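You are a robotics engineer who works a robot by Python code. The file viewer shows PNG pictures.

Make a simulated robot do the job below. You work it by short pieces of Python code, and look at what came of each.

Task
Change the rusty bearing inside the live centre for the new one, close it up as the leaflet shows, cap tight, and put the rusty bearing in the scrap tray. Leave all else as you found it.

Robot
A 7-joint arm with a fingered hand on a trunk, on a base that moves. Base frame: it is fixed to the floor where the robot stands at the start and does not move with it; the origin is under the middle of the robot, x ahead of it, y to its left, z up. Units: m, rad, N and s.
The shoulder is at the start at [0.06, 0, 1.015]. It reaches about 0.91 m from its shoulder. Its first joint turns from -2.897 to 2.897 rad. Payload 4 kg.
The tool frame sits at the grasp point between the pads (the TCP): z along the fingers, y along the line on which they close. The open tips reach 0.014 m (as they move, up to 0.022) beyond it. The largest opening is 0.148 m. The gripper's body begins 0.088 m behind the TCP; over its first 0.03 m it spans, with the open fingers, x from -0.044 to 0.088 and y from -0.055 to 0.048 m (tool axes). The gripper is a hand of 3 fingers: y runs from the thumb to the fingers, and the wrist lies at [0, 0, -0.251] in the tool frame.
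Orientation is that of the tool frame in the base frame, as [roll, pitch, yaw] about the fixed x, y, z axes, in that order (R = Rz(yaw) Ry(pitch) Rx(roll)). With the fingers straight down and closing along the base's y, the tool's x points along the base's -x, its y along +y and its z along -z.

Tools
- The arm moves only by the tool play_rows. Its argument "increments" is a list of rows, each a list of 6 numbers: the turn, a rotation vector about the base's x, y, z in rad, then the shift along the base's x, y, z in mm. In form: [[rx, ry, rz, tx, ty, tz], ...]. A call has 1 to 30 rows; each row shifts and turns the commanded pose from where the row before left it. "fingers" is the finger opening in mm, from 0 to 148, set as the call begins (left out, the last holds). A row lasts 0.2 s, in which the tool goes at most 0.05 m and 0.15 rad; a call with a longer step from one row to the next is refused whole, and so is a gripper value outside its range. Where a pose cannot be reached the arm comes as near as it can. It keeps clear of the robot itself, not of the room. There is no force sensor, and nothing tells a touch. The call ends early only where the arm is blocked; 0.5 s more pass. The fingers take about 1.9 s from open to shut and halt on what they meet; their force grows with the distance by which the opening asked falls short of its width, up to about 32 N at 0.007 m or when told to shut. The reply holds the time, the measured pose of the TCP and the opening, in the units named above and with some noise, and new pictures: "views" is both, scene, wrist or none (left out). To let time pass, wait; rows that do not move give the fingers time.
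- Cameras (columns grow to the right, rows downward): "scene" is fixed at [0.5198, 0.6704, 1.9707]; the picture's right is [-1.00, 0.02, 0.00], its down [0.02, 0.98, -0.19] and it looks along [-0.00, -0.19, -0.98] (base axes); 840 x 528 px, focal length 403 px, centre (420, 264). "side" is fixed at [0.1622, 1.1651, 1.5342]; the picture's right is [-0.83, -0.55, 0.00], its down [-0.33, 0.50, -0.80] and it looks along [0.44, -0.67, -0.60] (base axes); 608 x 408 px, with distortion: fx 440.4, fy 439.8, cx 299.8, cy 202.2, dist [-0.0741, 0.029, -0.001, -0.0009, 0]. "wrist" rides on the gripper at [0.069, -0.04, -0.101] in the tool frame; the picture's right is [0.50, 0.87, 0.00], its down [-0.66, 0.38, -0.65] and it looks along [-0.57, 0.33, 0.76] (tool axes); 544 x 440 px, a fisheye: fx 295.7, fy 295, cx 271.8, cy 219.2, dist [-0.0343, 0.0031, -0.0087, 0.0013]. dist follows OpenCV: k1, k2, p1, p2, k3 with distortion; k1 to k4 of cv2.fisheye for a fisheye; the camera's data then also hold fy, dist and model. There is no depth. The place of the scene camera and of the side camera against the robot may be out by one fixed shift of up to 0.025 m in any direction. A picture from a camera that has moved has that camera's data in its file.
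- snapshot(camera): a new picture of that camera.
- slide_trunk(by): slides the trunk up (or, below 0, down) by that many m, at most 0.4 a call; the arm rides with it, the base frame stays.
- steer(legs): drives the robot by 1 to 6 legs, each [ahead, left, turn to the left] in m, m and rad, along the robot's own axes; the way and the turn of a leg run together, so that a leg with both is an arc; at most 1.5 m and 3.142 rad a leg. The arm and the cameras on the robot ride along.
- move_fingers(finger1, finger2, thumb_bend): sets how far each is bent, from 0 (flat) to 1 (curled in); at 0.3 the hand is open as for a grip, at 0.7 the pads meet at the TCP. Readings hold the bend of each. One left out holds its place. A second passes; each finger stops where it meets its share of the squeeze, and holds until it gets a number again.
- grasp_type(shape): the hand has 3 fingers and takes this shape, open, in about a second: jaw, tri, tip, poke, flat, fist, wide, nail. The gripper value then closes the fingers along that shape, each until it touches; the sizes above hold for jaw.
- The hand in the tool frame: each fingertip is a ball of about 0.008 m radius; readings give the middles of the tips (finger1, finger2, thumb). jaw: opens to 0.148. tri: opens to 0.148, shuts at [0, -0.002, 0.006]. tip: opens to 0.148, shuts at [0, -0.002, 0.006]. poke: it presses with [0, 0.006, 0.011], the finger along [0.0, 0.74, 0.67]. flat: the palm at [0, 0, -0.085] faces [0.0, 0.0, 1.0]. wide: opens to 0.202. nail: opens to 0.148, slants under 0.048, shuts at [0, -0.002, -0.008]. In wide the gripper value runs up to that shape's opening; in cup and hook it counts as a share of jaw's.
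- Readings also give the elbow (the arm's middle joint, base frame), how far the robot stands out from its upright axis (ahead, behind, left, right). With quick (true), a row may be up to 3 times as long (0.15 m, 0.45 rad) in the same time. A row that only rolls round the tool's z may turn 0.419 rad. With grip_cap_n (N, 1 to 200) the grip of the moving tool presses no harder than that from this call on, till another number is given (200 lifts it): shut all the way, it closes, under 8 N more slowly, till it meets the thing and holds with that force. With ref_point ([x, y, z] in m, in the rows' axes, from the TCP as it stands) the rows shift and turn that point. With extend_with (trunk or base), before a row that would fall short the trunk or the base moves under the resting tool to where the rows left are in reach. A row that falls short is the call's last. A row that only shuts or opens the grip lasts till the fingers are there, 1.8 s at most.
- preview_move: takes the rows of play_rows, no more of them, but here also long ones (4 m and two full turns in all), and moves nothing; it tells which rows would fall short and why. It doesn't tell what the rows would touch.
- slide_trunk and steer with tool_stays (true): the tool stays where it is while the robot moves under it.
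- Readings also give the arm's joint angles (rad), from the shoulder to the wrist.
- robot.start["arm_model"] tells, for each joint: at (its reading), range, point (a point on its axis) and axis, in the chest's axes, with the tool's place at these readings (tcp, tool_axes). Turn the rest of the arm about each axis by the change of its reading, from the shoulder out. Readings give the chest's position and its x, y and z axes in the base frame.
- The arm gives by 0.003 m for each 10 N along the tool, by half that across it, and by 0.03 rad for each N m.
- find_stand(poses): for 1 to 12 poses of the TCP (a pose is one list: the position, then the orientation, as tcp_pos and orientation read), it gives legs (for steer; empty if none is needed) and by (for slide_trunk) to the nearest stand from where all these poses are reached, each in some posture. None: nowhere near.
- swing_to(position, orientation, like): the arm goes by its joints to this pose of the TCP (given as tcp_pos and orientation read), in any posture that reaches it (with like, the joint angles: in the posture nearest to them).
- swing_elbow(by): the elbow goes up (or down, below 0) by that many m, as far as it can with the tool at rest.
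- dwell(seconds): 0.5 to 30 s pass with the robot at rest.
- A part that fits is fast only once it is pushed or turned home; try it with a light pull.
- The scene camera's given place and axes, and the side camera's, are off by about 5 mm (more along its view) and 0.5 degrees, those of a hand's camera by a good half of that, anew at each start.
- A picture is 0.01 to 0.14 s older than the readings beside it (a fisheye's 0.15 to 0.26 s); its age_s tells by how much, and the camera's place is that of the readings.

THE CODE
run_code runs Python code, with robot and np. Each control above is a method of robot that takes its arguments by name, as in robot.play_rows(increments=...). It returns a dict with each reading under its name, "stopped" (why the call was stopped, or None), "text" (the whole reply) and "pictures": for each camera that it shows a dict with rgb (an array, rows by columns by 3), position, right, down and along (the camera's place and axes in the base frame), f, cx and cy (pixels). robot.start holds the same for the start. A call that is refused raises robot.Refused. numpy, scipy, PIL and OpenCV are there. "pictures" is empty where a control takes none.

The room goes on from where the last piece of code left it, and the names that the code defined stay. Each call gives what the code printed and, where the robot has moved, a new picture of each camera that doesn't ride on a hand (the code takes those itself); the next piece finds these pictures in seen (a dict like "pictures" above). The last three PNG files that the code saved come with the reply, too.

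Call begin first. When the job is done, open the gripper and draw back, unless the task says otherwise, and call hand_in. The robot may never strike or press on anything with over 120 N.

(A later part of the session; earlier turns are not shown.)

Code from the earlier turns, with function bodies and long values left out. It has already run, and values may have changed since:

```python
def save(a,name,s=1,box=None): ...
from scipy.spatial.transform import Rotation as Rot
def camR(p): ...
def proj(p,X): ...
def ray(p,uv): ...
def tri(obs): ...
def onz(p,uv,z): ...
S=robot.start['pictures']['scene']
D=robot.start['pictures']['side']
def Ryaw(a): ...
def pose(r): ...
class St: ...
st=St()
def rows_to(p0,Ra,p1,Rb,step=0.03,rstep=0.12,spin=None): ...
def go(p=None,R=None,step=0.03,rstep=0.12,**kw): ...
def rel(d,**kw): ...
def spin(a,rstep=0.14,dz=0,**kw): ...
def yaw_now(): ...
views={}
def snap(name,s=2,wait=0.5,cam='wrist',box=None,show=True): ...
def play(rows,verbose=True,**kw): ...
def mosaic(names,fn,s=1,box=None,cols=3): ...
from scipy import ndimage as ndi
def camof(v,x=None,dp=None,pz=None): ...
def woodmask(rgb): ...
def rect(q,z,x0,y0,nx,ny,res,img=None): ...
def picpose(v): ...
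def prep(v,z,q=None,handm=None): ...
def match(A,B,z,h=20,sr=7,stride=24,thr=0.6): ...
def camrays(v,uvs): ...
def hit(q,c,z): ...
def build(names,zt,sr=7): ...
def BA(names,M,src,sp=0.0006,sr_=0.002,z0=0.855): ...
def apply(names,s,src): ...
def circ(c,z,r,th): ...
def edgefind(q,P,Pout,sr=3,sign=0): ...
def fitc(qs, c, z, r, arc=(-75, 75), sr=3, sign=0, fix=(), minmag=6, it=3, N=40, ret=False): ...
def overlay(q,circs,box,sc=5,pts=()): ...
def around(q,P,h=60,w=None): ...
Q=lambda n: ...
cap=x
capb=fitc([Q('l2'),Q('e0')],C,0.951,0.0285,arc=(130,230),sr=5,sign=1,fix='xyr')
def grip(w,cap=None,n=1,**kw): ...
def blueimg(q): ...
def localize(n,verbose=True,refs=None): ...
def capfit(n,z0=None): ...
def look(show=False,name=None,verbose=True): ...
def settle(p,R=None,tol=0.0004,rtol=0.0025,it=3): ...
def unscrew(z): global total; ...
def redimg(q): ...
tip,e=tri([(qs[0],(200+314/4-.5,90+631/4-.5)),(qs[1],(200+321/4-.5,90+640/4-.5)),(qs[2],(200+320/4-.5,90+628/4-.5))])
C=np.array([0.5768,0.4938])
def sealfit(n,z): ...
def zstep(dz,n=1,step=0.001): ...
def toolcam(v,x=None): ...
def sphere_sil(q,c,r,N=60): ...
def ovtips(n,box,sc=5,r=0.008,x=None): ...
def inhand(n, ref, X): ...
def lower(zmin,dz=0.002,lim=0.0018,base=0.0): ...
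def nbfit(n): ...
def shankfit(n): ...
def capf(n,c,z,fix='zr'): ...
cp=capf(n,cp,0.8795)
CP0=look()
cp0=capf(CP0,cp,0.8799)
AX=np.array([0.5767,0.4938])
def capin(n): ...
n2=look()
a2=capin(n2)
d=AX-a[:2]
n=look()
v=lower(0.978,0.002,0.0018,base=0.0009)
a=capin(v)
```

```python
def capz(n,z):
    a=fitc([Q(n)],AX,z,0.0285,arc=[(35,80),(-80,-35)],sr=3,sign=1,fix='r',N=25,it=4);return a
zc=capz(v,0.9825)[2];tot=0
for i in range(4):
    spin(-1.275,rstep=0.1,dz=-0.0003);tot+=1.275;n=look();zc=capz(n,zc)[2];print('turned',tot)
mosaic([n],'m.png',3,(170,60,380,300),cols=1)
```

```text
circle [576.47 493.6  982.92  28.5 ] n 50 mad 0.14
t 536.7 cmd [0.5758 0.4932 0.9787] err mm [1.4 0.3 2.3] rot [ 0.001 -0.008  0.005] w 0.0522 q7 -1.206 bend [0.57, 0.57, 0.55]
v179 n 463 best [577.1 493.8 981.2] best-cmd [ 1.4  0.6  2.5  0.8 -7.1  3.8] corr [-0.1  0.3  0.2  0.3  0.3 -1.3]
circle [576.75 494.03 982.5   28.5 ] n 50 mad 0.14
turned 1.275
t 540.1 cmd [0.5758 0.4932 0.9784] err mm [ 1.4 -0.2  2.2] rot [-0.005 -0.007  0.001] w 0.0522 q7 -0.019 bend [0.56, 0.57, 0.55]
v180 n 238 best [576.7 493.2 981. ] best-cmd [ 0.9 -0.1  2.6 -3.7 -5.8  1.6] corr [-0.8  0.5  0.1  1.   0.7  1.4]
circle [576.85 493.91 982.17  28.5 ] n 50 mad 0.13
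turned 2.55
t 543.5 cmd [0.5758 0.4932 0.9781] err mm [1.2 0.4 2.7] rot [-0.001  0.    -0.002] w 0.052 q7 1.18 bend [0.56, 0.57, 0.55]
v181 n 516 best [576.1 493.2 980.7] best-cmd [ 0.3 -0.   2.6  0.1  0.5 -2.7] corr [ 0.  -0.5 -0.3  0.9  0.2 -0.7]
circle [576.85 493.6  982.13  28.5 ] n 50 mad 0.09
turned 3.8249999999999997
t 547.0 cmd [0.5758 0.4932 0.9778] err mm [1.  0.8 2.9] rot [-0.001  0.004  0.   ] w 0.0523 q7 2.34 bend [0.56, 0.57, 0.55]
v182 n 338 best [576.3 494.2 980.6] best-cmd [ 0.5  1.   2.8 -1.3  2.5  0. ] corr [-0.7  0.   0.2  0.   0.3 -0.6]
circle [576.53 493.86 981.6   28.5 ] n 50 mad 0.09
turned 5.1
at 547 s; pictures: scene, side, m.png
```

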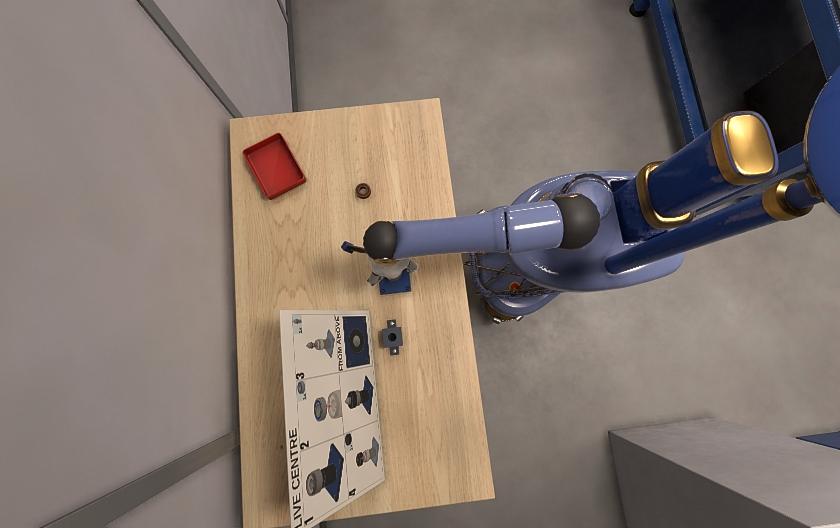

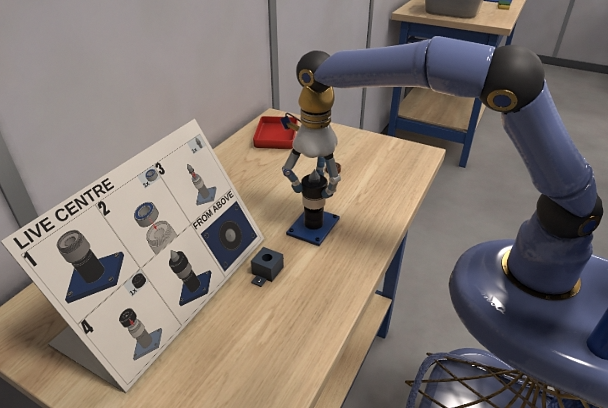

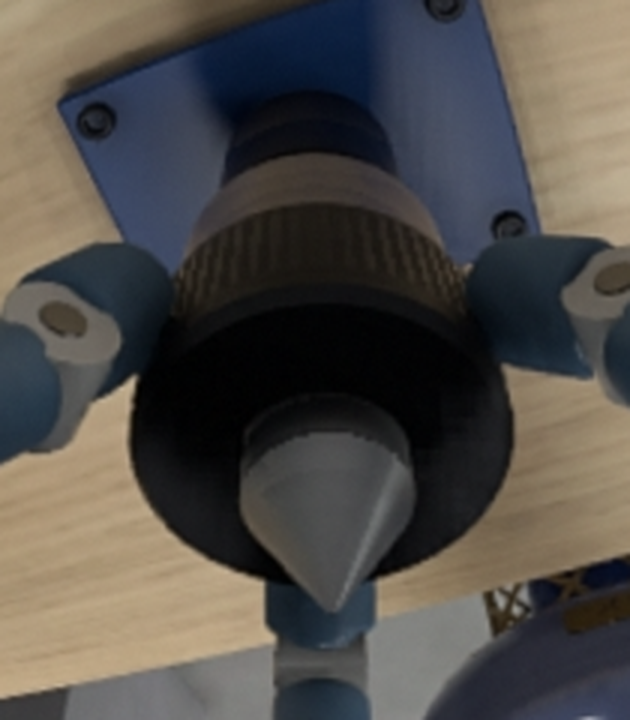

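```python
def lag(n):
    v=views[n];return Rot.from_matrix(v['best'][1]@v['cmd'][1].T).as_rotvec()[2]
def regrip(z):
    grip(80)
    spin(1.2-yaw_now() if yaw_now()<1.2 else 1.2-(yaw_now()-2*np.pi),rstep=0.2)
    settle([AX[0],AX[1],z],tol=0.0007,rtol=0.007,it=2)
    grip(68);grip(0,cap=200);return look()
rel([0,0,0.002],verbose=False)
for k in range(3):
    n=regrip(zc-0.003);zc=capz(n,zc)[2];l0=lag(n)
    for i in range(3):
        spin(-1.7,rstep=0.12,dz=-0.0005,verbose=False);tot+=1.7;n=look(verbose=False);zc=capz(n,zc)[2];print('turned',round(tot,2),'lag',round(lag(n)-l0,4),'q7',st.r['joint angles'][6])
        assert lag(n)-l0<0.015
mosaic([n],'m.png',3,(170,60,380,300),cols=1)
```

```text
t 549.2 grip 80 -> 0.0796 [0.49, 0.49, 0.48] [[41.1, 23.7, 5.6], [-41.2, 24.5, 5.7], [0.1, -47.8, 5.6]]
t 554.8 cmd [0.5758 0.4932 0.9798] err mm [-0.1 -0.1  0.4] rot [0.006 0.001 0.006] w 0.0796 q7 -2.4 bend [0.49, 0.49, 0.48]
v183 n 370 best [576.3 493.8 981.6] best-cmd [ 0.6  0.5  1.8  5.2 -1.5  1. ] corr [ 0.9  0.5  0.5 -1.  -1.   1.7]
v184 n 375 best [576.5 493.9 978.8] best-cmd [-0.2  0.1  0.2 -3.3 -3.7 -0.6] corr [-0.1 -0.6  0.1 -0.6 -0.4 -0. ]
t 557.6 grip 68 -> 0.067 [0.53, 0.53, 0.52] [[35.0, 20.4, 4.8], [-36.0, 20.6, 5.4], [0.2, -41.0, 5.5]]
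t 559.0 grip 0 -> 0.0517 [0.57, 0.57, 0.56] [[28.7, 17.4, 5.3], [-27.9, 17.5, 4.9], [-0.4, -33.2, 5.1]]
v185 n 439 best [576.9 493.9 978.2] best-cmd [ 0.4 -0.  -0.6  0.1  1.1 -1.3] corr [-0.   0.8  0.2 -0.8 -0.4  0.8]
circle [576.52 493.43 981.75  28.5 ] n 50 mad 0.18
circle [576.61 494.07 981.29  28.5 ] n 50 mad 0.13
turned 6.8 lag 0.002 q7 -0.817
circle [576.81 493.14 980.64  28.5 ] n 50 mad 0.09
turned 8.5 lag 0.0017 q7 0.775
circle [576.68 493.79 980.56  28.5 ] n 50 mad 0.06
turned 10.2 lag 0.0091 q7 2.321
t 572.5 grip 80 -> 0.0793 [0.49, 0.49, 0.48] [[41.1, 24.1, 6.0], [-41.3, 23.6, 6.4], [0.0, -48.0, 6.6]]
t 578.1 cmd [0.5765 0.4939 0.9773] err mm [-0.8  0.2  1.4] rot [-0.     0.003  0.008] w 0.0794 q7 -2.391 bend [0.49, 0.49, 0.48]
v189 n 337 best [576.5 493.9 978.4] best-cmd [-0.  -0.1  1.1 -1.1  1.7  3.7] corr [ 0.4 -0.1 -0.5 -0.7 -0.8  1.7]
v190 n 365 best [577.5 493.2 978.1] best-cmd [ 0.8 -0.6  0.6  3.9 -2.1  2.4] corr [ 0.5  0.1  0.1 -0.6 -0.3 -1. ]
t 580.5 grip 68 -> 0.067 [0.52, 0.52, 0.52] [[35.6, 20.7, 6.3], [-35.7, 20.6, 5.3], [0.0, -41.4, 6.3]]
t 581.9 grip 0 -> 0.0507 [0.57, 0.56, 0.56] [[29.3, 16.0, 4.2], [-29.8, 16.4, 5.7], [0.0, -31.2, 4.7]]
v191 n 441 best [577.6 493.3 977.2] best-cmd [ 0.2  0.1 -1.   0.4 -0.4  1. ] corr [ 0.8 -0.1 -0.4 -0.6  0.5 -0. ]
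circle [576.55 493.39 980.55  28.5 ] n 50 mad 0.25
circle [577.13 494.12 979.66  28.5 ] n 50 mad 0.1
turned 11.9 lag -0.0062 q7 -0.801
circle [576.84 493.32 979.5   28.5 ] n 50 mad 0.09
turned 13.6 lag -0.0012 q7 0.773
circle [576.45 493.71 979.26  28.5 ] n 50 mad 0.07
turned 15.3 lag -0.0011 q7 2.318
t 595.3 grip 80 -> 0.0796 [0.49, 0.49, 0.48] [[41.0, 23.6, 6.0], [-40.8, 24.5, 6.1], [0.2, -48.2, 6.6]]
t 600.9 cmd [0.5775 0.4932 0.9766] err mm [ 0.  -0.4  1.3] rot [-0.006  0.007  0.001] w 0.0796 q7 -2.389 bend [0.49, 0.49, 0.48]
v195 n 351 best [577.3 493.5 978.1] best-cmd [-0.2  0.3  1.4 -5.2  5.  -2.5] corr [-0.5  0.1  0.2  0.1 -1.1  2.7]
v196 n 254 best [576.5 492.9 976. ] best-cmd [-0.2 -0.9 -0.3  3.1 -5.7  2. ] corr [ 0.5  0.4  0.4  0.4 -1.4  0.5]
t 603.4 grip 68 -> 0.0622 [0.54, 0.54, 0.53] [[32.0, 19.7, 4.7], [-32.0, 19.3, 4.4], [-0.2, -39.5, 4.8]]
t 604.5 grip 0 -> 0.0519 [0.57, 0.56, 0.56] [[27.8, 16.6, 5.4], [-30.7, 17.0, 4.6], [0.7, -32.2, 6.2]]
v197 n 432 best [576.9 492.9 975. ] best-cmd [ 0.4 -0.1 -1.  -0.1  0.1 -1.4] corr [ 0.9 -0.3  0.1 -1.1 -1.  -0.3]
circle [576.49 493.7  979.18  28.5 ] n 50 mad 0.12
circle [576.99 494.26 978.52  28.5 ] n 50 mad 0.09
turned 17.0 lag 0.0019 q7 -0.803
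circle [576.84 493.27 978.35  28.5 ] n 50 mad 0.07
turned 18.7 lag 0.0048 q7 0.766
circle [576.35 493.72 978.01  28.5 ] n 50 mad 0.07
turned 20.4 lag 0.0006 q7 2.316
at 617 s; pictures: scene, side, m.png
```

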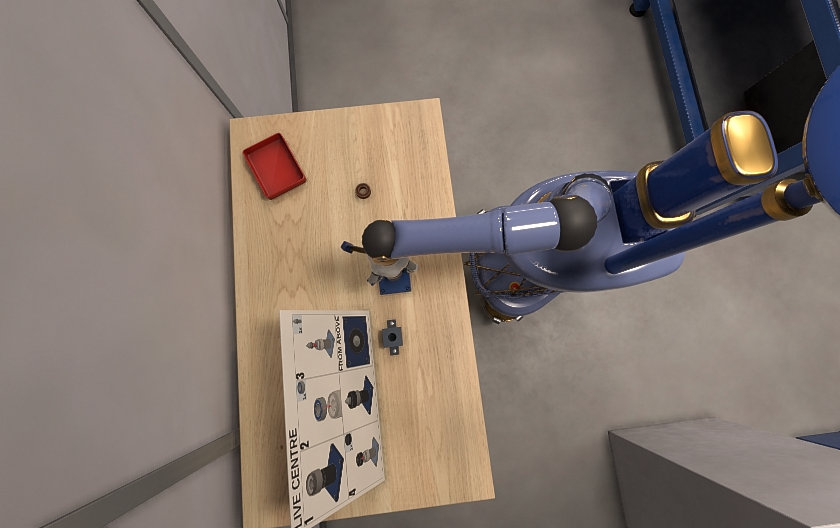

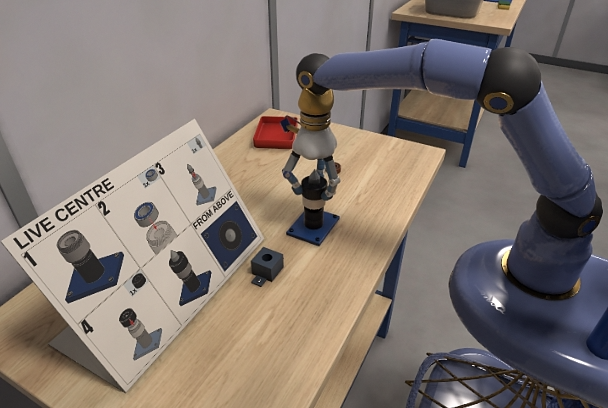

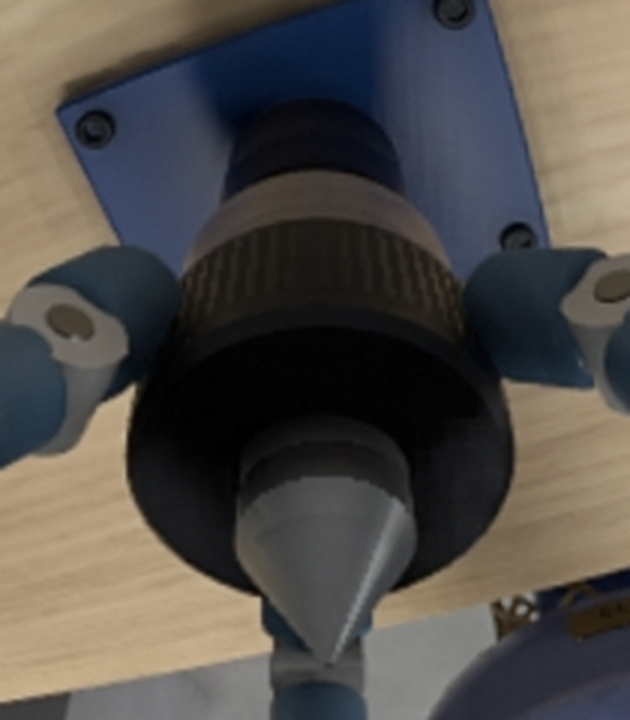

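```python
n=regrip(zc-0.003);zc=capz(n,zc)[2];l0=lag(n)
for i in range(4):
    spin(-0.85,rstep=0.12,dz=-0.0002,verbose=False);tot+=0.85;n=look(verbose=False);zc=capz(n,zc)[2];print('turned',round(tot,2),'lag',round(lag(n)-l0,4))
    assert lag(n)-l0<0.015
n=regrip(zc-0.003);zc=capz(n,zc)[2];l0=lag(n);T=[n]
for i in range(12):
    spin(-0.15,rstep=0.05,verbose=False);tot+=0.15;n=look(verbose=False);T.append(n);print(n,'turned',round(tot,2),'lag',round(lag(n)-l0,4),st.r['fingertips'],st.r['width'])
    if lag(n)-l0>0.016: break
zc=capz(n,zc)[2]
mosaic(T[-4:],'m.png',3,(195,110,355,190),cols=2)
```

```text
t 618.0 grip 80 -> 0.0801 [0.49, 0.49, 0.48] [[40.7, 24.3, 5.1], [-40.8, 23.7, 5.4], [0.3, -49.4, 6.2]]
t 623.7 cmd [0.5765 0.4929 0.9745] err mm [0.  0.4 2.7] rot [-0.002  0.007  0.003] w 0.0801 q7 -2.405 bend [0.49, 0.49, 0.48]
v201 n 369 best [576.7 493.6 975.9] best-cmd [ 0.2  0.7  1.4 -1.4  6.   1.1] corr [ 0.5  0.6 -0.8 -0.3 -0.9  1.1]
v202 n 334 best [576.3 493.7 975.4] best-cmd [-0.4 -0.1  0.4  1.6  0.2 -0.5] corr [ 0.7  0.8 -0.6 -0.5 -1.   0.8]
t 626.4 grip 68 -> 0.0669 [0.52, 0.52, 0.52] [[35.5, 21.7, 5.8], [-36.2, 20.9, 6.2], [-0.1, -41.4, 5.7]]
t 627.5 grip 0 -> 0.0504 [0.57, 0.56, 0.56] [[28.8, 16.6, 5.7], [-28.7, 17.4, 5.6], [0.4, -33.6, 6.5]]
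v203 n 429 best [577.  493.7 974.5] best-cmd [ 0.7 -0.  -0.9 -0.4 -0.2  1. ] corr [ 0.1  0.2 -0.  -0.8 -1.1  0.1]
circle [576.55 493.54 978.1   28.5 ] n 50 mad 0.19
circle [576.68 494.08 977.62  28.5 ] n 50 mad 0.11
turned 21.25 lag -0.0033
circle [576.8  494.24 977.4   28.5 ] n 50 mad 0.13
turned 22.1 lag -0.0045
circle [576.99 493.92 977.17  28.5 ] n 50 mad 0.13
turned 22.95 lag 0.0015
circle [576.8  493.54 977.25  28.5 ] n 50 mad 0.08
turned 23.8 lag -0.0001
t 639.0 grip 80 -> 0.0795 [0.48, 0.48, 0.49] [[42.1, 24.4, 5.3], [-42.2, 23.7, 6.5], [-0.5, -47.5, 5.5]]
t 643.0 cmd [0.5763 0.4937 0.9746] err mm [0.6 0.1 1.5] rot [ 0.001 -0.001  0.002] w 0.0796 q7 -2.395 bend [0.48, 0.48, 0.49]
v208 n 338 best [576.4 493.8 974.9] best-cmd [ 0.1  0.1  0.3  0.  -0.9 -0.5] corr [-0.1  0.5 -0.4 -0.6 -0.6  0.9]
v209 n 318 best [576.5 493.9 974.6] best-cmd [-0.2  0.1  0.4  1.5 -0.7 -2.1] corr [-0.1  0.6 -0.4 -0.3 -0.8  0.6]
t 645.5 grip 68 -> 0.0673 [0.52, 0.52, 0.52] [[36.4, 21.7, 5.8], [-35.9, 21.0, 5.9], [-0.4, -41.7, 6.1]]
t 647.0 grip 0 -> 0.0523 [0.57, 0.57, 0.56] [[28.1, 17.1, 4.8], [-28.8, 17.5, 5.9], [0.0, -33.3, 5.4]]
v210 n 424 best [577.1 493.9 973.6] best-cmd [ 0.6 -0.1 -1.  -0.7 -0.1  1.4] corr [ 0.1  0.   0.2 -0.8 -0.2  0.8]
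circle [576.48 493.66 977.15  28.5 ] n 50 mad 0.16
v211 turned 23.95 lag -0.0014 [[0.0281, 0.0171, 0.0048], [-0.0284, 0.0172, 0.0051], [-0.0006, -0.0321, 0.0049]] 0.0521
v212 turned 24.1 lag 0.0021 [[0.0281, 0.0171, 0.0048], [-0.0284, 0.0172, 0.0051], [-0.0006, -0.0321, 0.0049]] 0.0521
v213 turned 24.25 lag -0.0017 [[0.0281, 0.0171, 0.0048], [-0.0287, 0.016, 0.0047], [0.0006, -0.0331, 0.0051]] 0.052
v214 turned 24.4 lag -0.0004 [[0.0281, 0.0171, 0.0048], [-0.0287, 0.016, 0.0047], [0.0006, -0.0331, 0.0051]] 0.052
v215 turned 24.55 lag -0.0007 [[0.0281, 0.0171, 0.0048], [-0.0287, 0.016, 0.0047], [0.0006, -0.0331, 0.0051]] 0.0521
v216 turned 24.7 lag 0.0055 [[0.0286, 0.0163, 0.0059], [-0.0287, 0.016, 0.0047], [0.0006, -0.0331, 0.0051]] 0.0521
v217 turned 24.85 lag 0.0067 [[0.0293, 0.0159, 0.006], [-0.0282, 0.0155, 0.0052], [0.0006, -0.0331, 0.0051]] 0.052
v218 turned 25.0 lag 0.0139 [[0.0293, 0.0159, 0.006], [-0.0282, 0.0155, 0.0052], [0.0006, -0.0331, 0.0051]] 0.052
v219 turned 25.15 lag 0.012 [[0.0293, 0.0159, 0.006], [-0.0282, 0.0155, 0.0052], [0.0006, -0.0331, 0.0051]] 0.052
v220 turned 25.3 lag 0.0275 [[0.0307, 0.0122, 0.006], [-0.0262, 0.0181, 0.0053], [0.0006, -0.0331, 0.0051]] 0.0519
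circle [576.84 494.07 976.72  28.5 ] n 50 mad 0.15
at 662 s; pictures: scene, side, m.png
```

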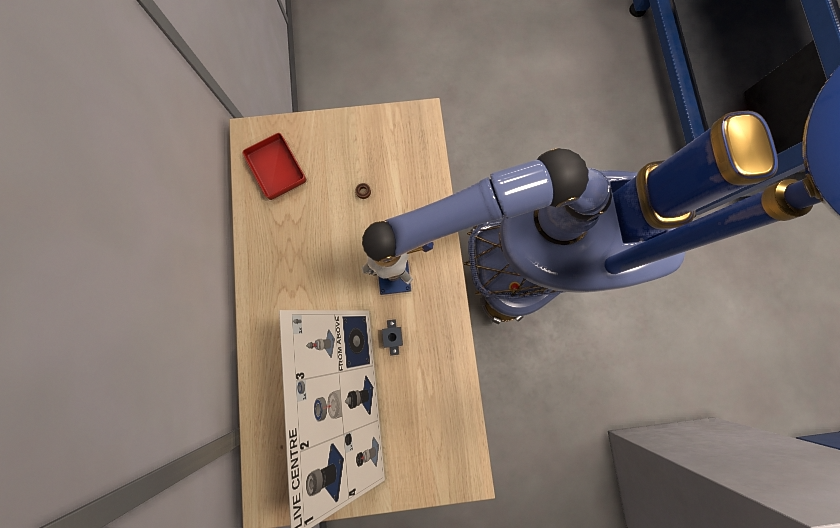

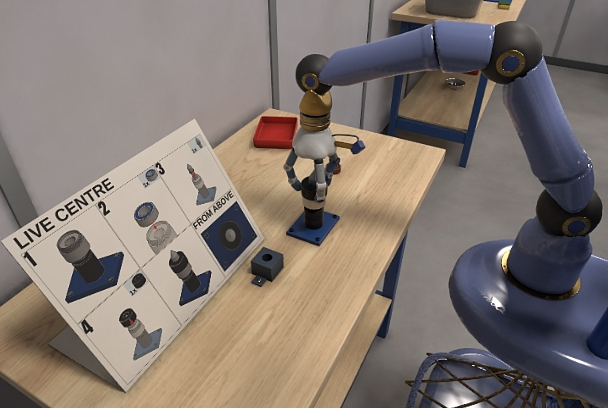

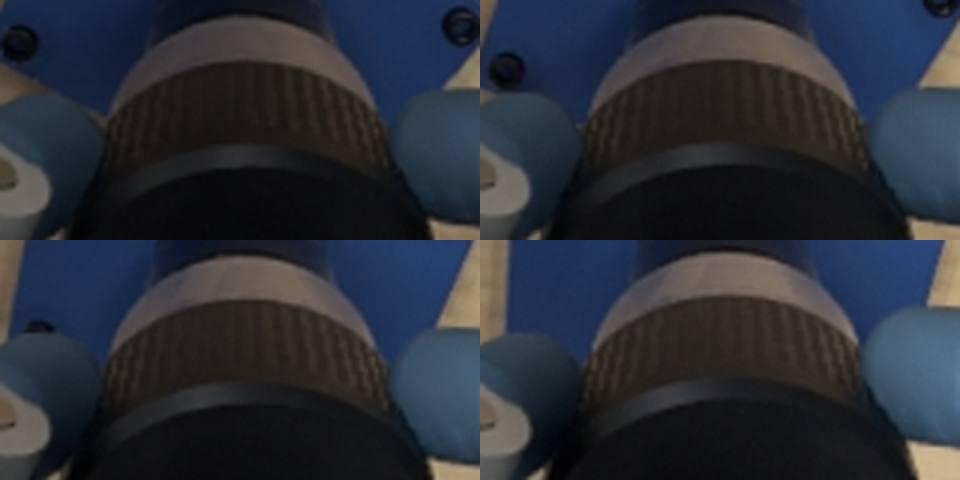

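```python
def knurl(n,N=None):
    q=Q(n);a0=np.arctan2(q['position'][1]-AX[1],q['position'][0]-AX[0])
    th=a0+np.radians(np.linspace(-40,40,321));g=q['rgb'].astype(np.float32).mean(2);prof=0
    for z in np.linspace(0.955,0.973,19):
        uv=proj(q,circ(AX,z,0.0285,th));prof=prof+ndi.map_coordinates(g,[uv[:,1],uv[:,0]],order=3)
    prof=(prof-ndi.gaussian_filter1d(prof,16))*np.hanning(len(th))
    if N is None:
        Ns=np.arange(30,120);A=[abs((prof*np.exp(-1j*k*(th-a0))).sum()) for k in Ns];return Ns[np.argmax(A)]
    c=(prof*np.exp(-1j*N*th)).sum();return -np.angle(c)/N,abs(c)
print([knurl(k) for k in T]);NK=int(np.median([knurl(k) for k in T]))
for k in T[-5:]: print(k,knurl(k,NK))
for i in range(4):
    spin(-0.03,verbose=False);tot+=0.03;n=look(verbose=False);T.append(n);print(n,'turned',round(tot,2),'lag',round(lag(n)-l0,4),'knurl',np.round(knurl(n,NK),4),st.r['fingertips'])
    if lag(n)-l0>0.05: break
mosaic(T[-4:],'m.png',3,(165,100,385,200),cols=2)
```

```text
[np.int64(57), np.int64(65), np.int64(65), np.int64(58), np.int64(58), np.int64(58), np.int64(58), np.int64(65), np.int64(58), np.int64(65), np.int64(58)]
v216 (np.float64(-0.04857021894395645), np.float64(3956.8633975247712))
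v217 (np.float64(0.02852525297386572), np.float64(3458.052740262628))
v218 (np.float64(0.002368845214030251), np.float64(3784.8287167707113))
v219 (np.float64(-0.04444074476762928), np.float64(3420.684474650146))
v220 (np.float64(-0.04405081357183228), np.float64(3656.6423258222635))
v221 turned 25.33 lag 0.0343 knurl [  -0.0383 2735.8961] [[0.0303, 0.0155, 0.0049], [-0.027, 0.0167, 0.0049], [0.0006, -0.0331, 0.0051]]
v222 turned 25.36 lag 0.042 knurl [  -0.0418 3161.1501] [[0.0303, 0.0155, 0.0049], [-0.0278, 0.0162, 0.0053], [0.0006, -0.0331, 0.0051]]
v223 turned 25.39 lag 0.0442 knurl [  -0.038  2728.7087] [[0.0303, 0.0152, 0.0055], [-0.0278, 0.0162, 0.0053], [0.0006, -0.0331, 0.0051]]
v224 turned 25.42 lag 0.0476 knurl [  -0.0411 2739.3695] [[0.0286, 0.0158, 0.0048], [-0.0278, 0.0162, 0.0053], [0.0006, -0.0331, 0.0051]]
at 666 s; pictures: scene, side, m.png
```

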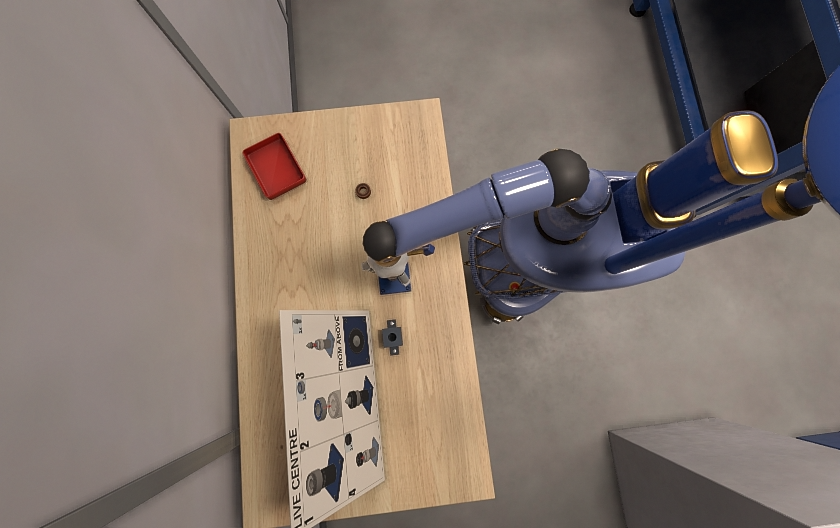

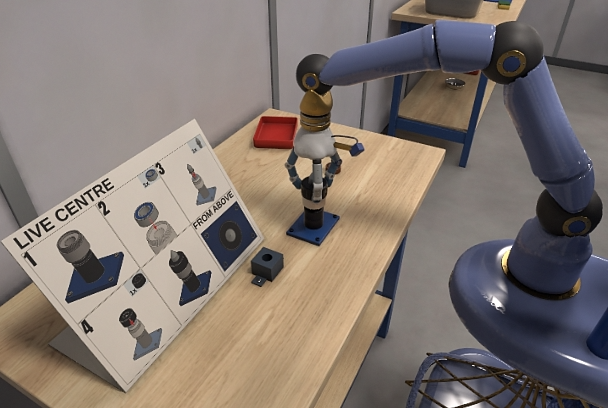

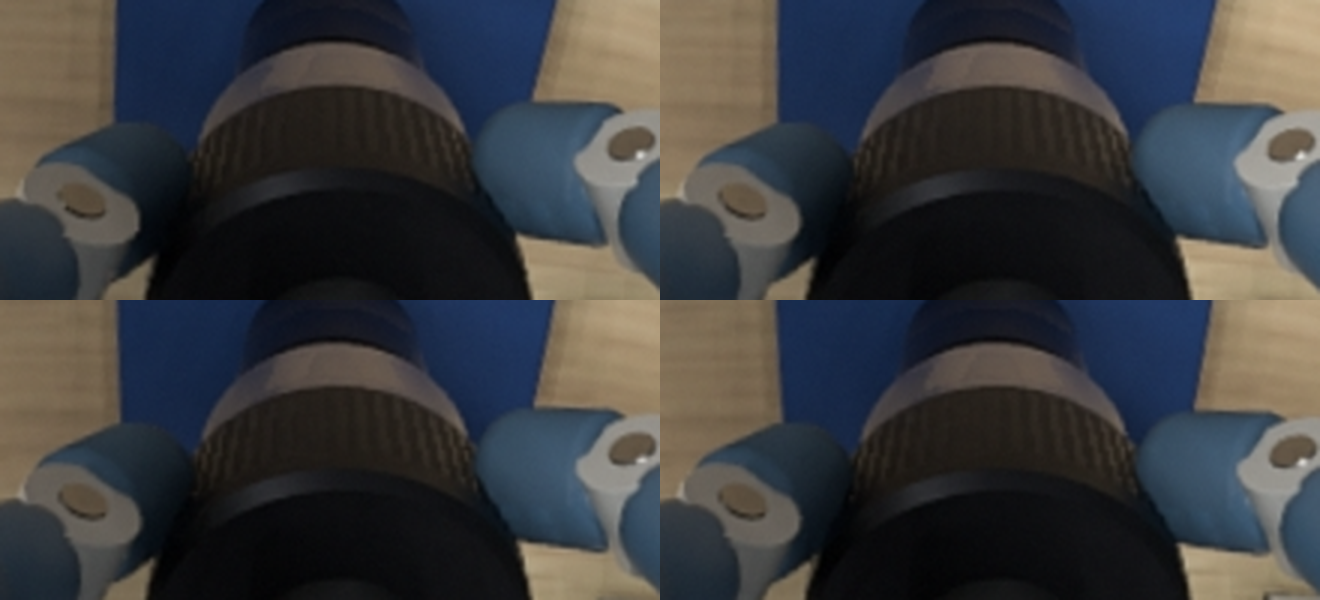

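```python
spin(0.025,verbose=False)
grip(95)
n=look();print(knurl(n,NK));a=capz(n,0.977);capfit(n,0.977)
rel([0,0,0.07],step=0.015);n2=look()
save(np.hstack([overlay(Q(n),[cap,capb],(180,80,370,310),4,[tip]),overlay(Q(n2),[cap,capb],(180,10,370,240),4,[tip])]),'a.png')
go([0.65,0.28,1.04],Ryaw(-0.4),fingers=66,step=0.025)
go([0.660,0.2595,0.93],step=0.02)
n=look();mosaic([n],'m.png',2,cols=1)
```

```text
t 669.1 grip 95 -> 0.0937 [0.45, 0.44, 0.45] [[48.0, 27.1, 6.1], [-48.2, 27.7, 6.0], [-0.1, -54.6, 5.5]]
v225 n 395 best [576.8 493.4 974.8] best-cmd [ 0.3 -0.6  0.1 -3.5 -0.1 -1. ] corr [ 0.1  0.5  0.5  0.3 -0.3  0.3]
(np.float64(-0.03684696197367473), np.float64(3149.541865979827))
circle [576.75 494.13 976.66  28.5 ] n 50 mad 0.11
circle [576.75 494.13 976.66  28.5 ] n 50 mad 0.11
circle [576.8  493.8  950.59  28.5 ] n 40 mad 0.2
t 671.0 cmd [0.5765 0.4939 1.0446] err mm [-1.   0.3 -0.1] rot [-0.004  0.    -0.003] w 0.0938 q7 -0.894 bend [0.45, 0.44, 0.45]
v226 n 917 best [ 576.2  493.8 1044.2] best-cmd [-0.3 -0.2 -0.4 -3.  -0.5 -1.1] corr [-0.4  0.1  0.1  0.2 -0.9  0.8]
t 673.9 cmd [0.65 0.28 1.04] err mm [-1.5 -1.2 -1.9] rot [-0.003  0.     0.002] w 0.0666 q7 -1.333 bend [0.52, 0.52, 0.52]
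t 675.4 cmd [0.66   0.2595 0.93  ] err mm [ 0.4 -0.2 -1.2] rot [-0.002  0.002  0.   ] w 0.0666 q7 -1.389 bend [0.52, 0.52, 0.52]
v227 n 219 best [660.2 258.7 929.6] best-cmd [ 0.2 -0.8 -0.4 -2.2  1.   1.5] corr [-0.6  0.4 -0.5 -0.5 -0.4  0.2]
at 676 s; pictures: scene, side, a.png, m.png
```

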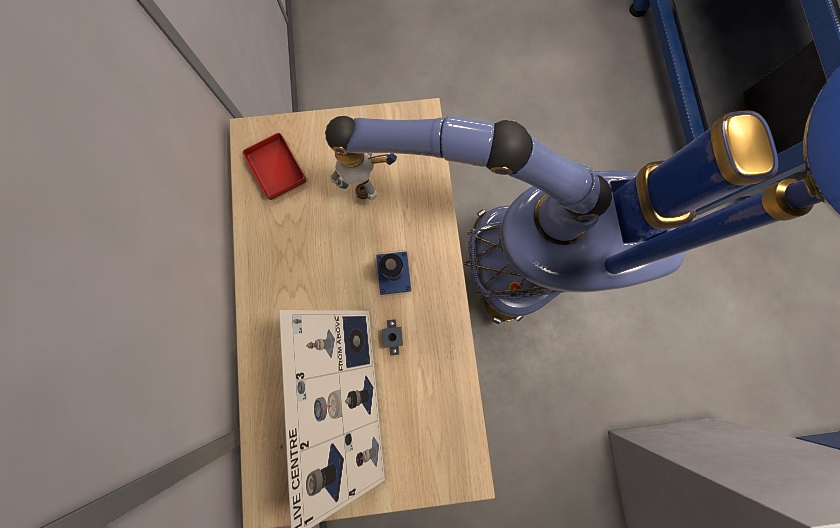

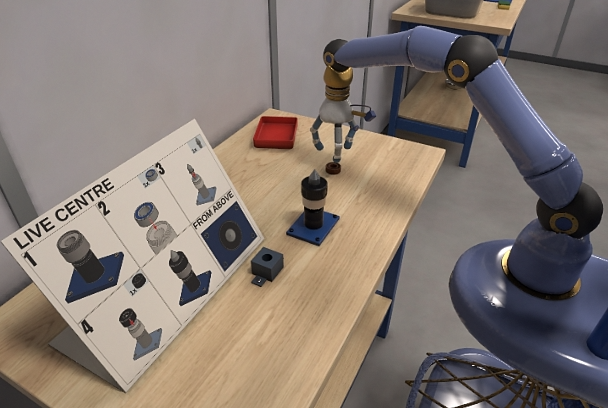

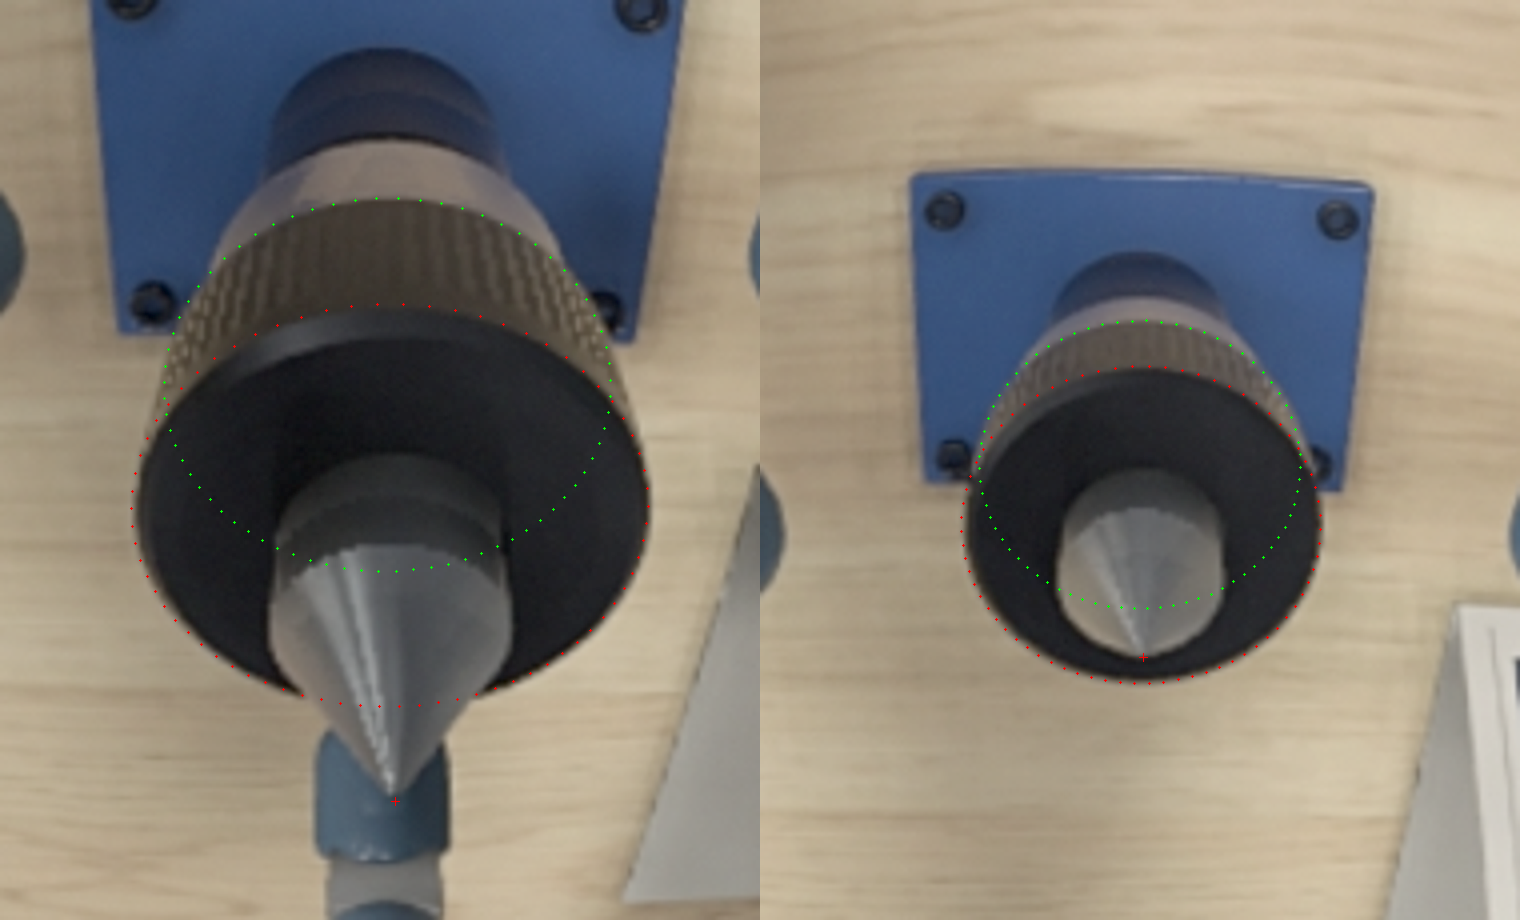

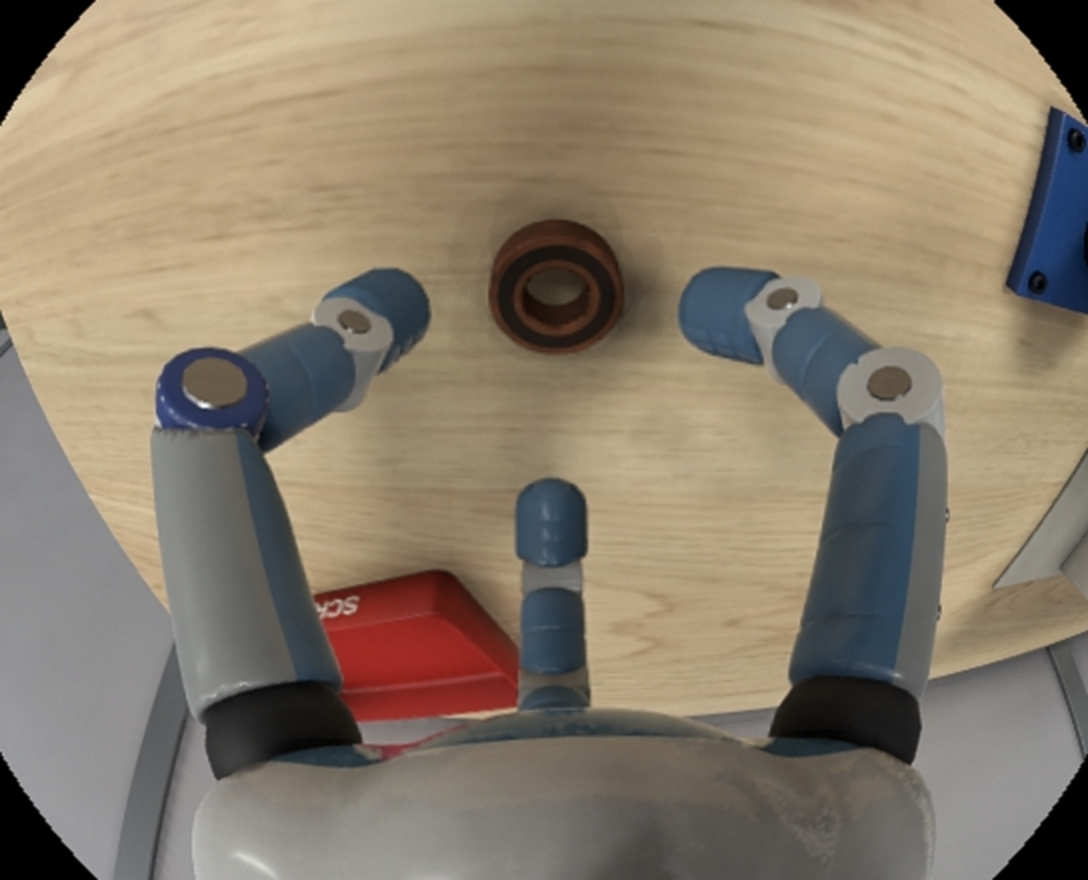

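```python
rb=fitc([redimg(Q(n))],(0.6605,0.26),0.8697,0.0178,arc=(-180,175),sr=4,sign=1,fix='zr')
go([rb[0],rb[1],0.89],step=0.012)
n=settle([rb[0],rb[1],0.876],st.R,rtol=1,it=3,tol=0.0006)
grip(54);grip(0,cap=14,n=2);grip(0,n=2)
RB2=look()
rel([0,0,0.02],step=0.004)
go([0.66,0.26,1.0],step=0.02)
go([0.55,0.25,1.10],Ryaw(-1.1),step=0.025)
n=look();mosaic([RB2,n],'m.png',1.6,cols=2)
for uv in [(243,150),(279,133),(306,180),(270,199)]: print(onz(S,uv,0.89))
print('wall',onz(S,(292,20),0),onz(S,(297,110),0),'bench',onz(S,(686,213),0),onz(S,(640,12),0))
save(S['rgb'],'a.png',8,(230,120,320,210))
```

```text
circle [660.57 260.43 869.7   17.8 ] n 40 mad 0.81
t 677.1 cmd [0.6606 0.2604 0.89  ] err mm [ 0.7 -0.1  0.4] rot [-0.002  0.002  0.   ] w 0.0666 q7 -1.391 bend [0.52, 0.52, 0.52]
v228 n 54 best [660.8 259.7 889.5] best-cmd [ 0.2 -0.7 -0.5 -1.6  1.2  1.6] corr [-0.4 -0.2 -0.2 -0.1  0.   0.3]
v229 n 47 best [660.9 260.7 875.7] best-cmd [ 0.4  0.3 -0.3 -2.1  1.1  1.6] corr [-0.5 -0.   0.5  0.   0.2  0.6]
t 679.7 grip 54 -> 0.0535 [0.56, 0.55, 0.55] [[29.9, 18.0, 6.1], [-30.5, 18.1, 5.9], [0.3, -33.3, 5.9]]
t 681.2 grip 0 -> 0.0389 [0.6, 0.61, 0.59] [[22.9, 12.7, 5.0], [-22.1, 12.8, 5.6], [-0.3, -27.4, 5.5]]
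t 681.7 grip 0 -> 0.0389 [0.61, 0.61, 0.59] [[22.9, 12.7, 5.0], [-22.1, 12.8, 5.6], [-0.3, -27.4, 5.5]]
v230 n 77 best [660.8 260.8 875.5] best-cmd [-0.1  0.1 -0.1  0.   0.1 -0.2] corr [-0.6  0.1  0.6  0.   0.1  0.4]
t 683.5 cmd [0.6609 0.2607 0.8957] err mm [1.3 0.3 0.7] rot [-0.    -0.    -0.001] w 0.0389 q7 -1.386 bend [0.61, 0.61, 0.59]
t 685.1 cmd [0.66 0.26 1.  ] err mm [-1.5 -0.5  0.3] rot [-0.002 -0.001  0.001] w 0.0386 q7 -1.37 bend [0.61, 0.61, 0.59]
t 686.8 cmd [0.55 0.25 1.1 ] err mm [-1.1 -0.3  0. ] rot [ 0.    -0.003 -0.003] w 0.0386 q7 -0.737 bend [0.61, 0.61, 0.59]
v231 n 1002 best [ 549.   250.2 1100.4] best-cmd [-1.   0.2  0.4  1.5 -1.6 -2.8] corr [-0.5  0.7  0.6  0.9 -1.4 -1.1]
[1.01887764 0.11502288 0.89      ]
[0.91719385 0.0639219  0.89      ]
[0.83400754 0.21122836 0.89      ]
[0.93374339 0.26584612 0.89      ]
wall [ 1.20136883 -1.12742952  0.        ] [ 1.15353307 -0.56794929  0.        ] bench [-0.85297855  0.05595849  0.        ] [-0.76787908 -1.13519409  0.        ]
at 687 s; pictures: scene, side, m.png, a.png
```

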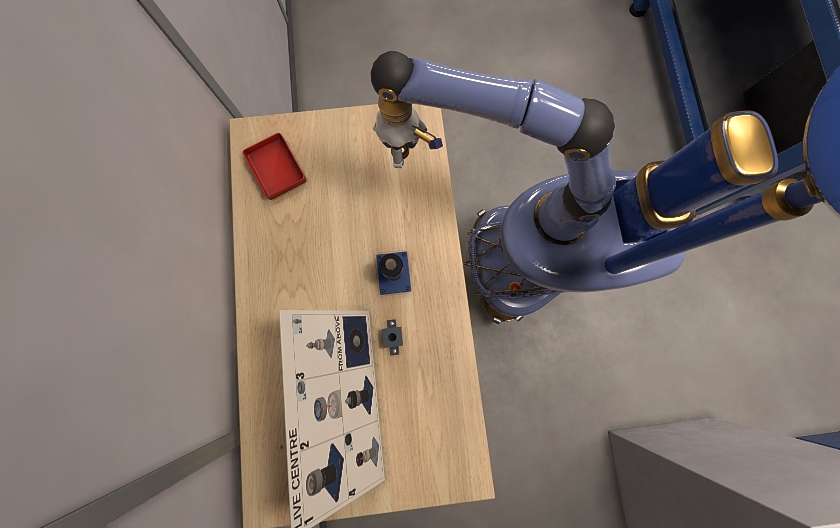

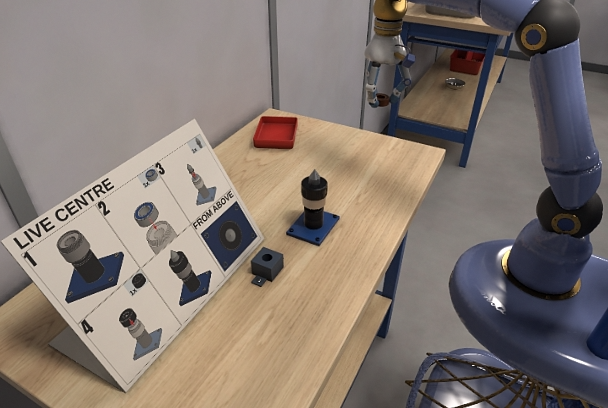

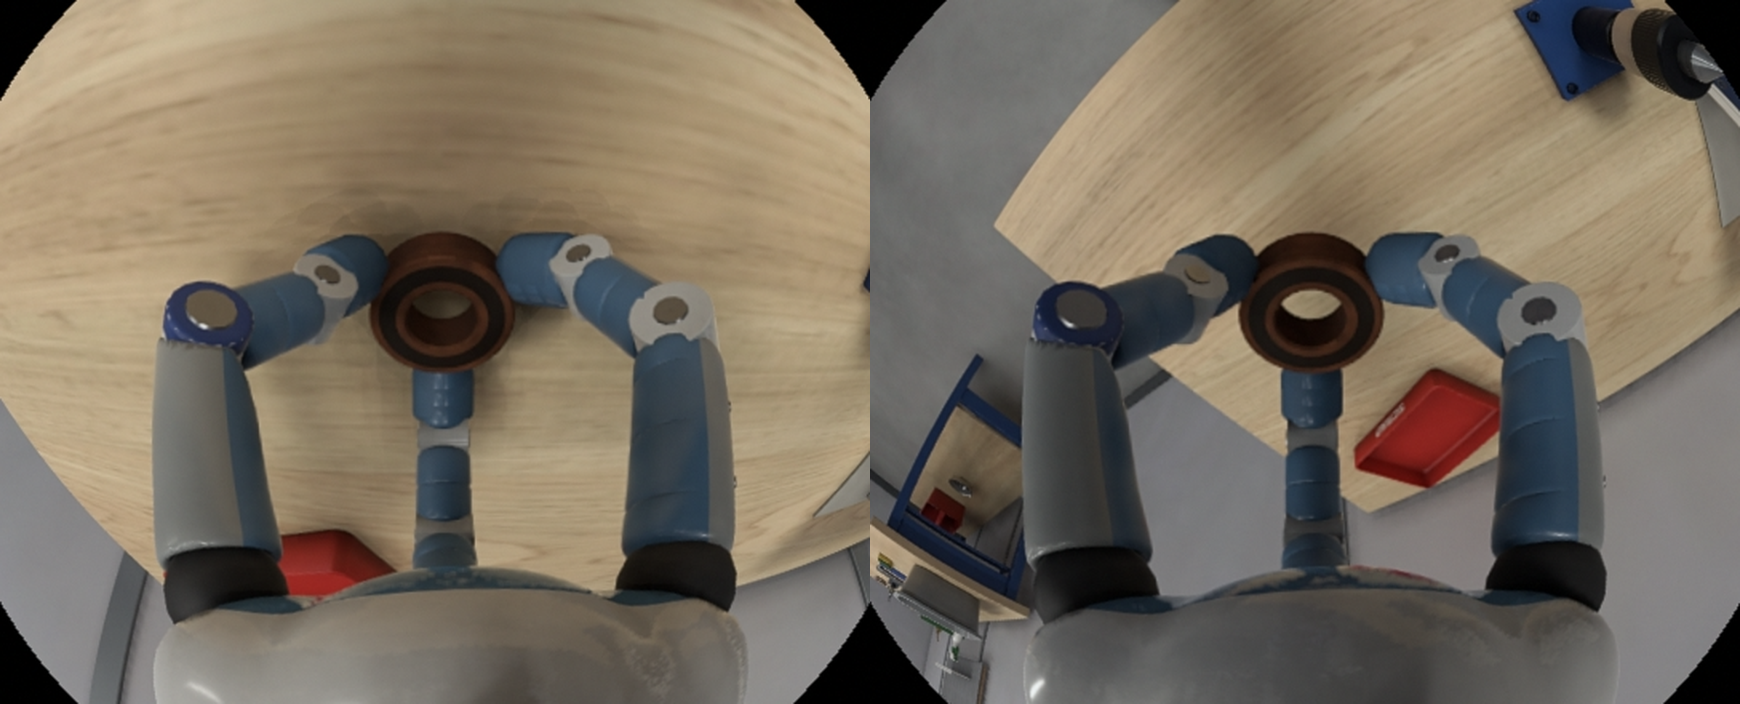

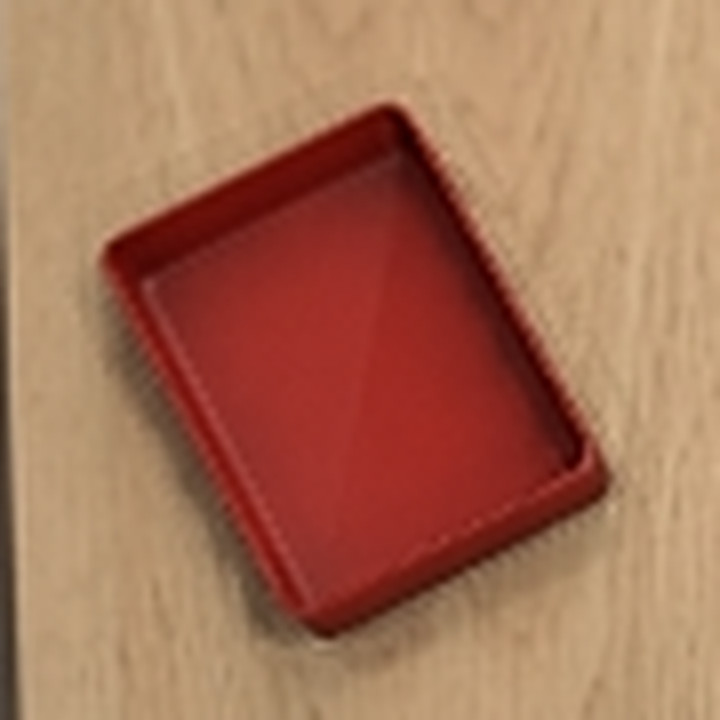

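```python
go([0.50,0.30,1.10],Ryaw(-0.4),step=0.025)
r=robot.steer(legs=[[0,-0.85,0],[0,0,1.571]]);print(r['text'])
```

```text
t 688.9 cmd [0.5 0.3 1.1] err mm [ 0.9 -0.3  0.8] rot [ 0.    -0.007 -0.003] w 0.0386 q7 -1.286 bend [0.61, 0.61, 0.59]
t: 697.8
tcp_pos: [0.1478, -0.0508, 1.1006]
orientation: [3.141, 0.004, -1.973]
width: 0.0401
shape: jaw
bend: [0.61, 0.61, 0.59]
fingertips: [[0.0216, 0.012, 0.0045], [-0.0226, 0.0129, 0.0048], [-0.0003, -0.0274, 0.0055]]
joint angles: [0.016, 0.119, -0.195, 1.545, 0.023, 1.475, -1.283]
elbow: [0.1111, -0.3743, 1.3456]
trunk travel left (down, up): [-0.45, 0.14]
robot x, y, heading: [0.1173, -0.513, 1.665]
stands out: [0.521, 0.331, 0.338, 0.304]
chest position: [0.1166, -0.5116, 1.0146]
chest axes: [[-0.0968, 0.9953, -0.0001], [-0.9953, -0.0968, -0.0001], [-0.0001, 0.0001, 1.0]]
at 698 s; pictures: scene, side
```

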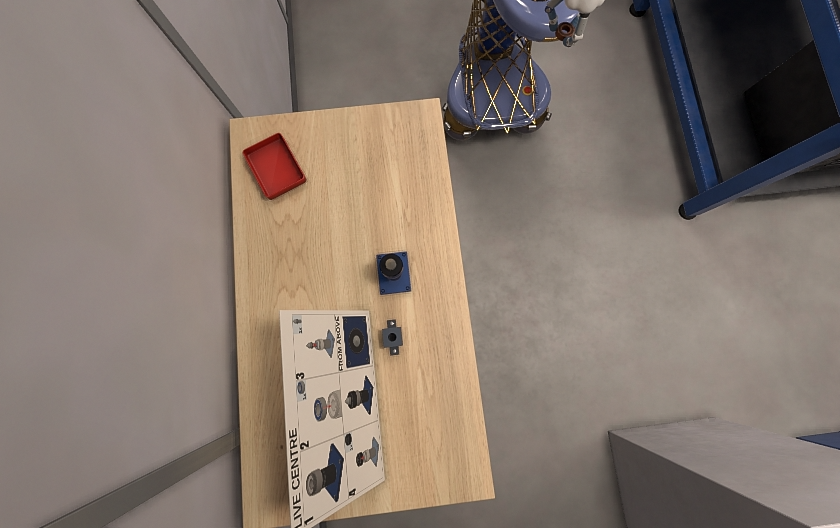

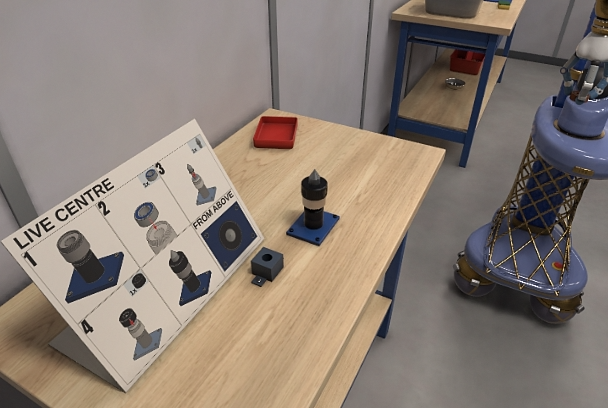

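```python
print('other bench leg',onz(D,(463,165),0),onz(D,(392,137),0))
r=robot.steer(legs=[[0,-0.57,0],[0.06,0,0]]);print(r['text'])
r=robot.dwell(seconds=0.5);st.r=r;st.p,st.R=pose(r)
n=look();mosaic([n],'m.png',2,cols=1)
```

```text
other bench leg [ 0.62887486 -1.49144896  0.        ] [ 1.18418159 -1.58323923  0.        ]
t: 702.4
tcp_pos: [0.7074, 0.0633, 1.1012]
orientation: [3.141, 0.004, -1.975]
width: 0.0398
shape: jaw
bend: [0.61, 0.61, 0.59]
fingertips: [[0.0224, 0.0121, 0.0053], [-0.0226, 0.0129, 0.0048], [-0.0003, -0.0274, 0.0055]]
joint angles: [0.016, 0.119, -0.195, 1.545, 0.023, 1.475, -1.285]
elbow: [0.6717, -0.2608, 1.3441]
trunk travel left (down, up): [-0.45, 0.14]
robot x, y, heading: [0.6746, -0.395, 1.67]
stands out: [0.521, 0.343, 0.338, 0.314]
chest position: [0.6752, -0.3955, 1.0137]
chest axes: [[-0.0954, 0.9954, -0.0004], [-0.9954, -0.0954, -0.0001], [-0.0001, 0.0004, 1.0]]
v232 n 93 best [ 707.3   63.7 1101.1] best-cmd [-0.2  0.9 -0.2 -0.7  0.8  1.9] corr [-0.1  0.1 -0.3  0.   0.3  1.1]
at 703 s; pictures: scene, side, m.png
```

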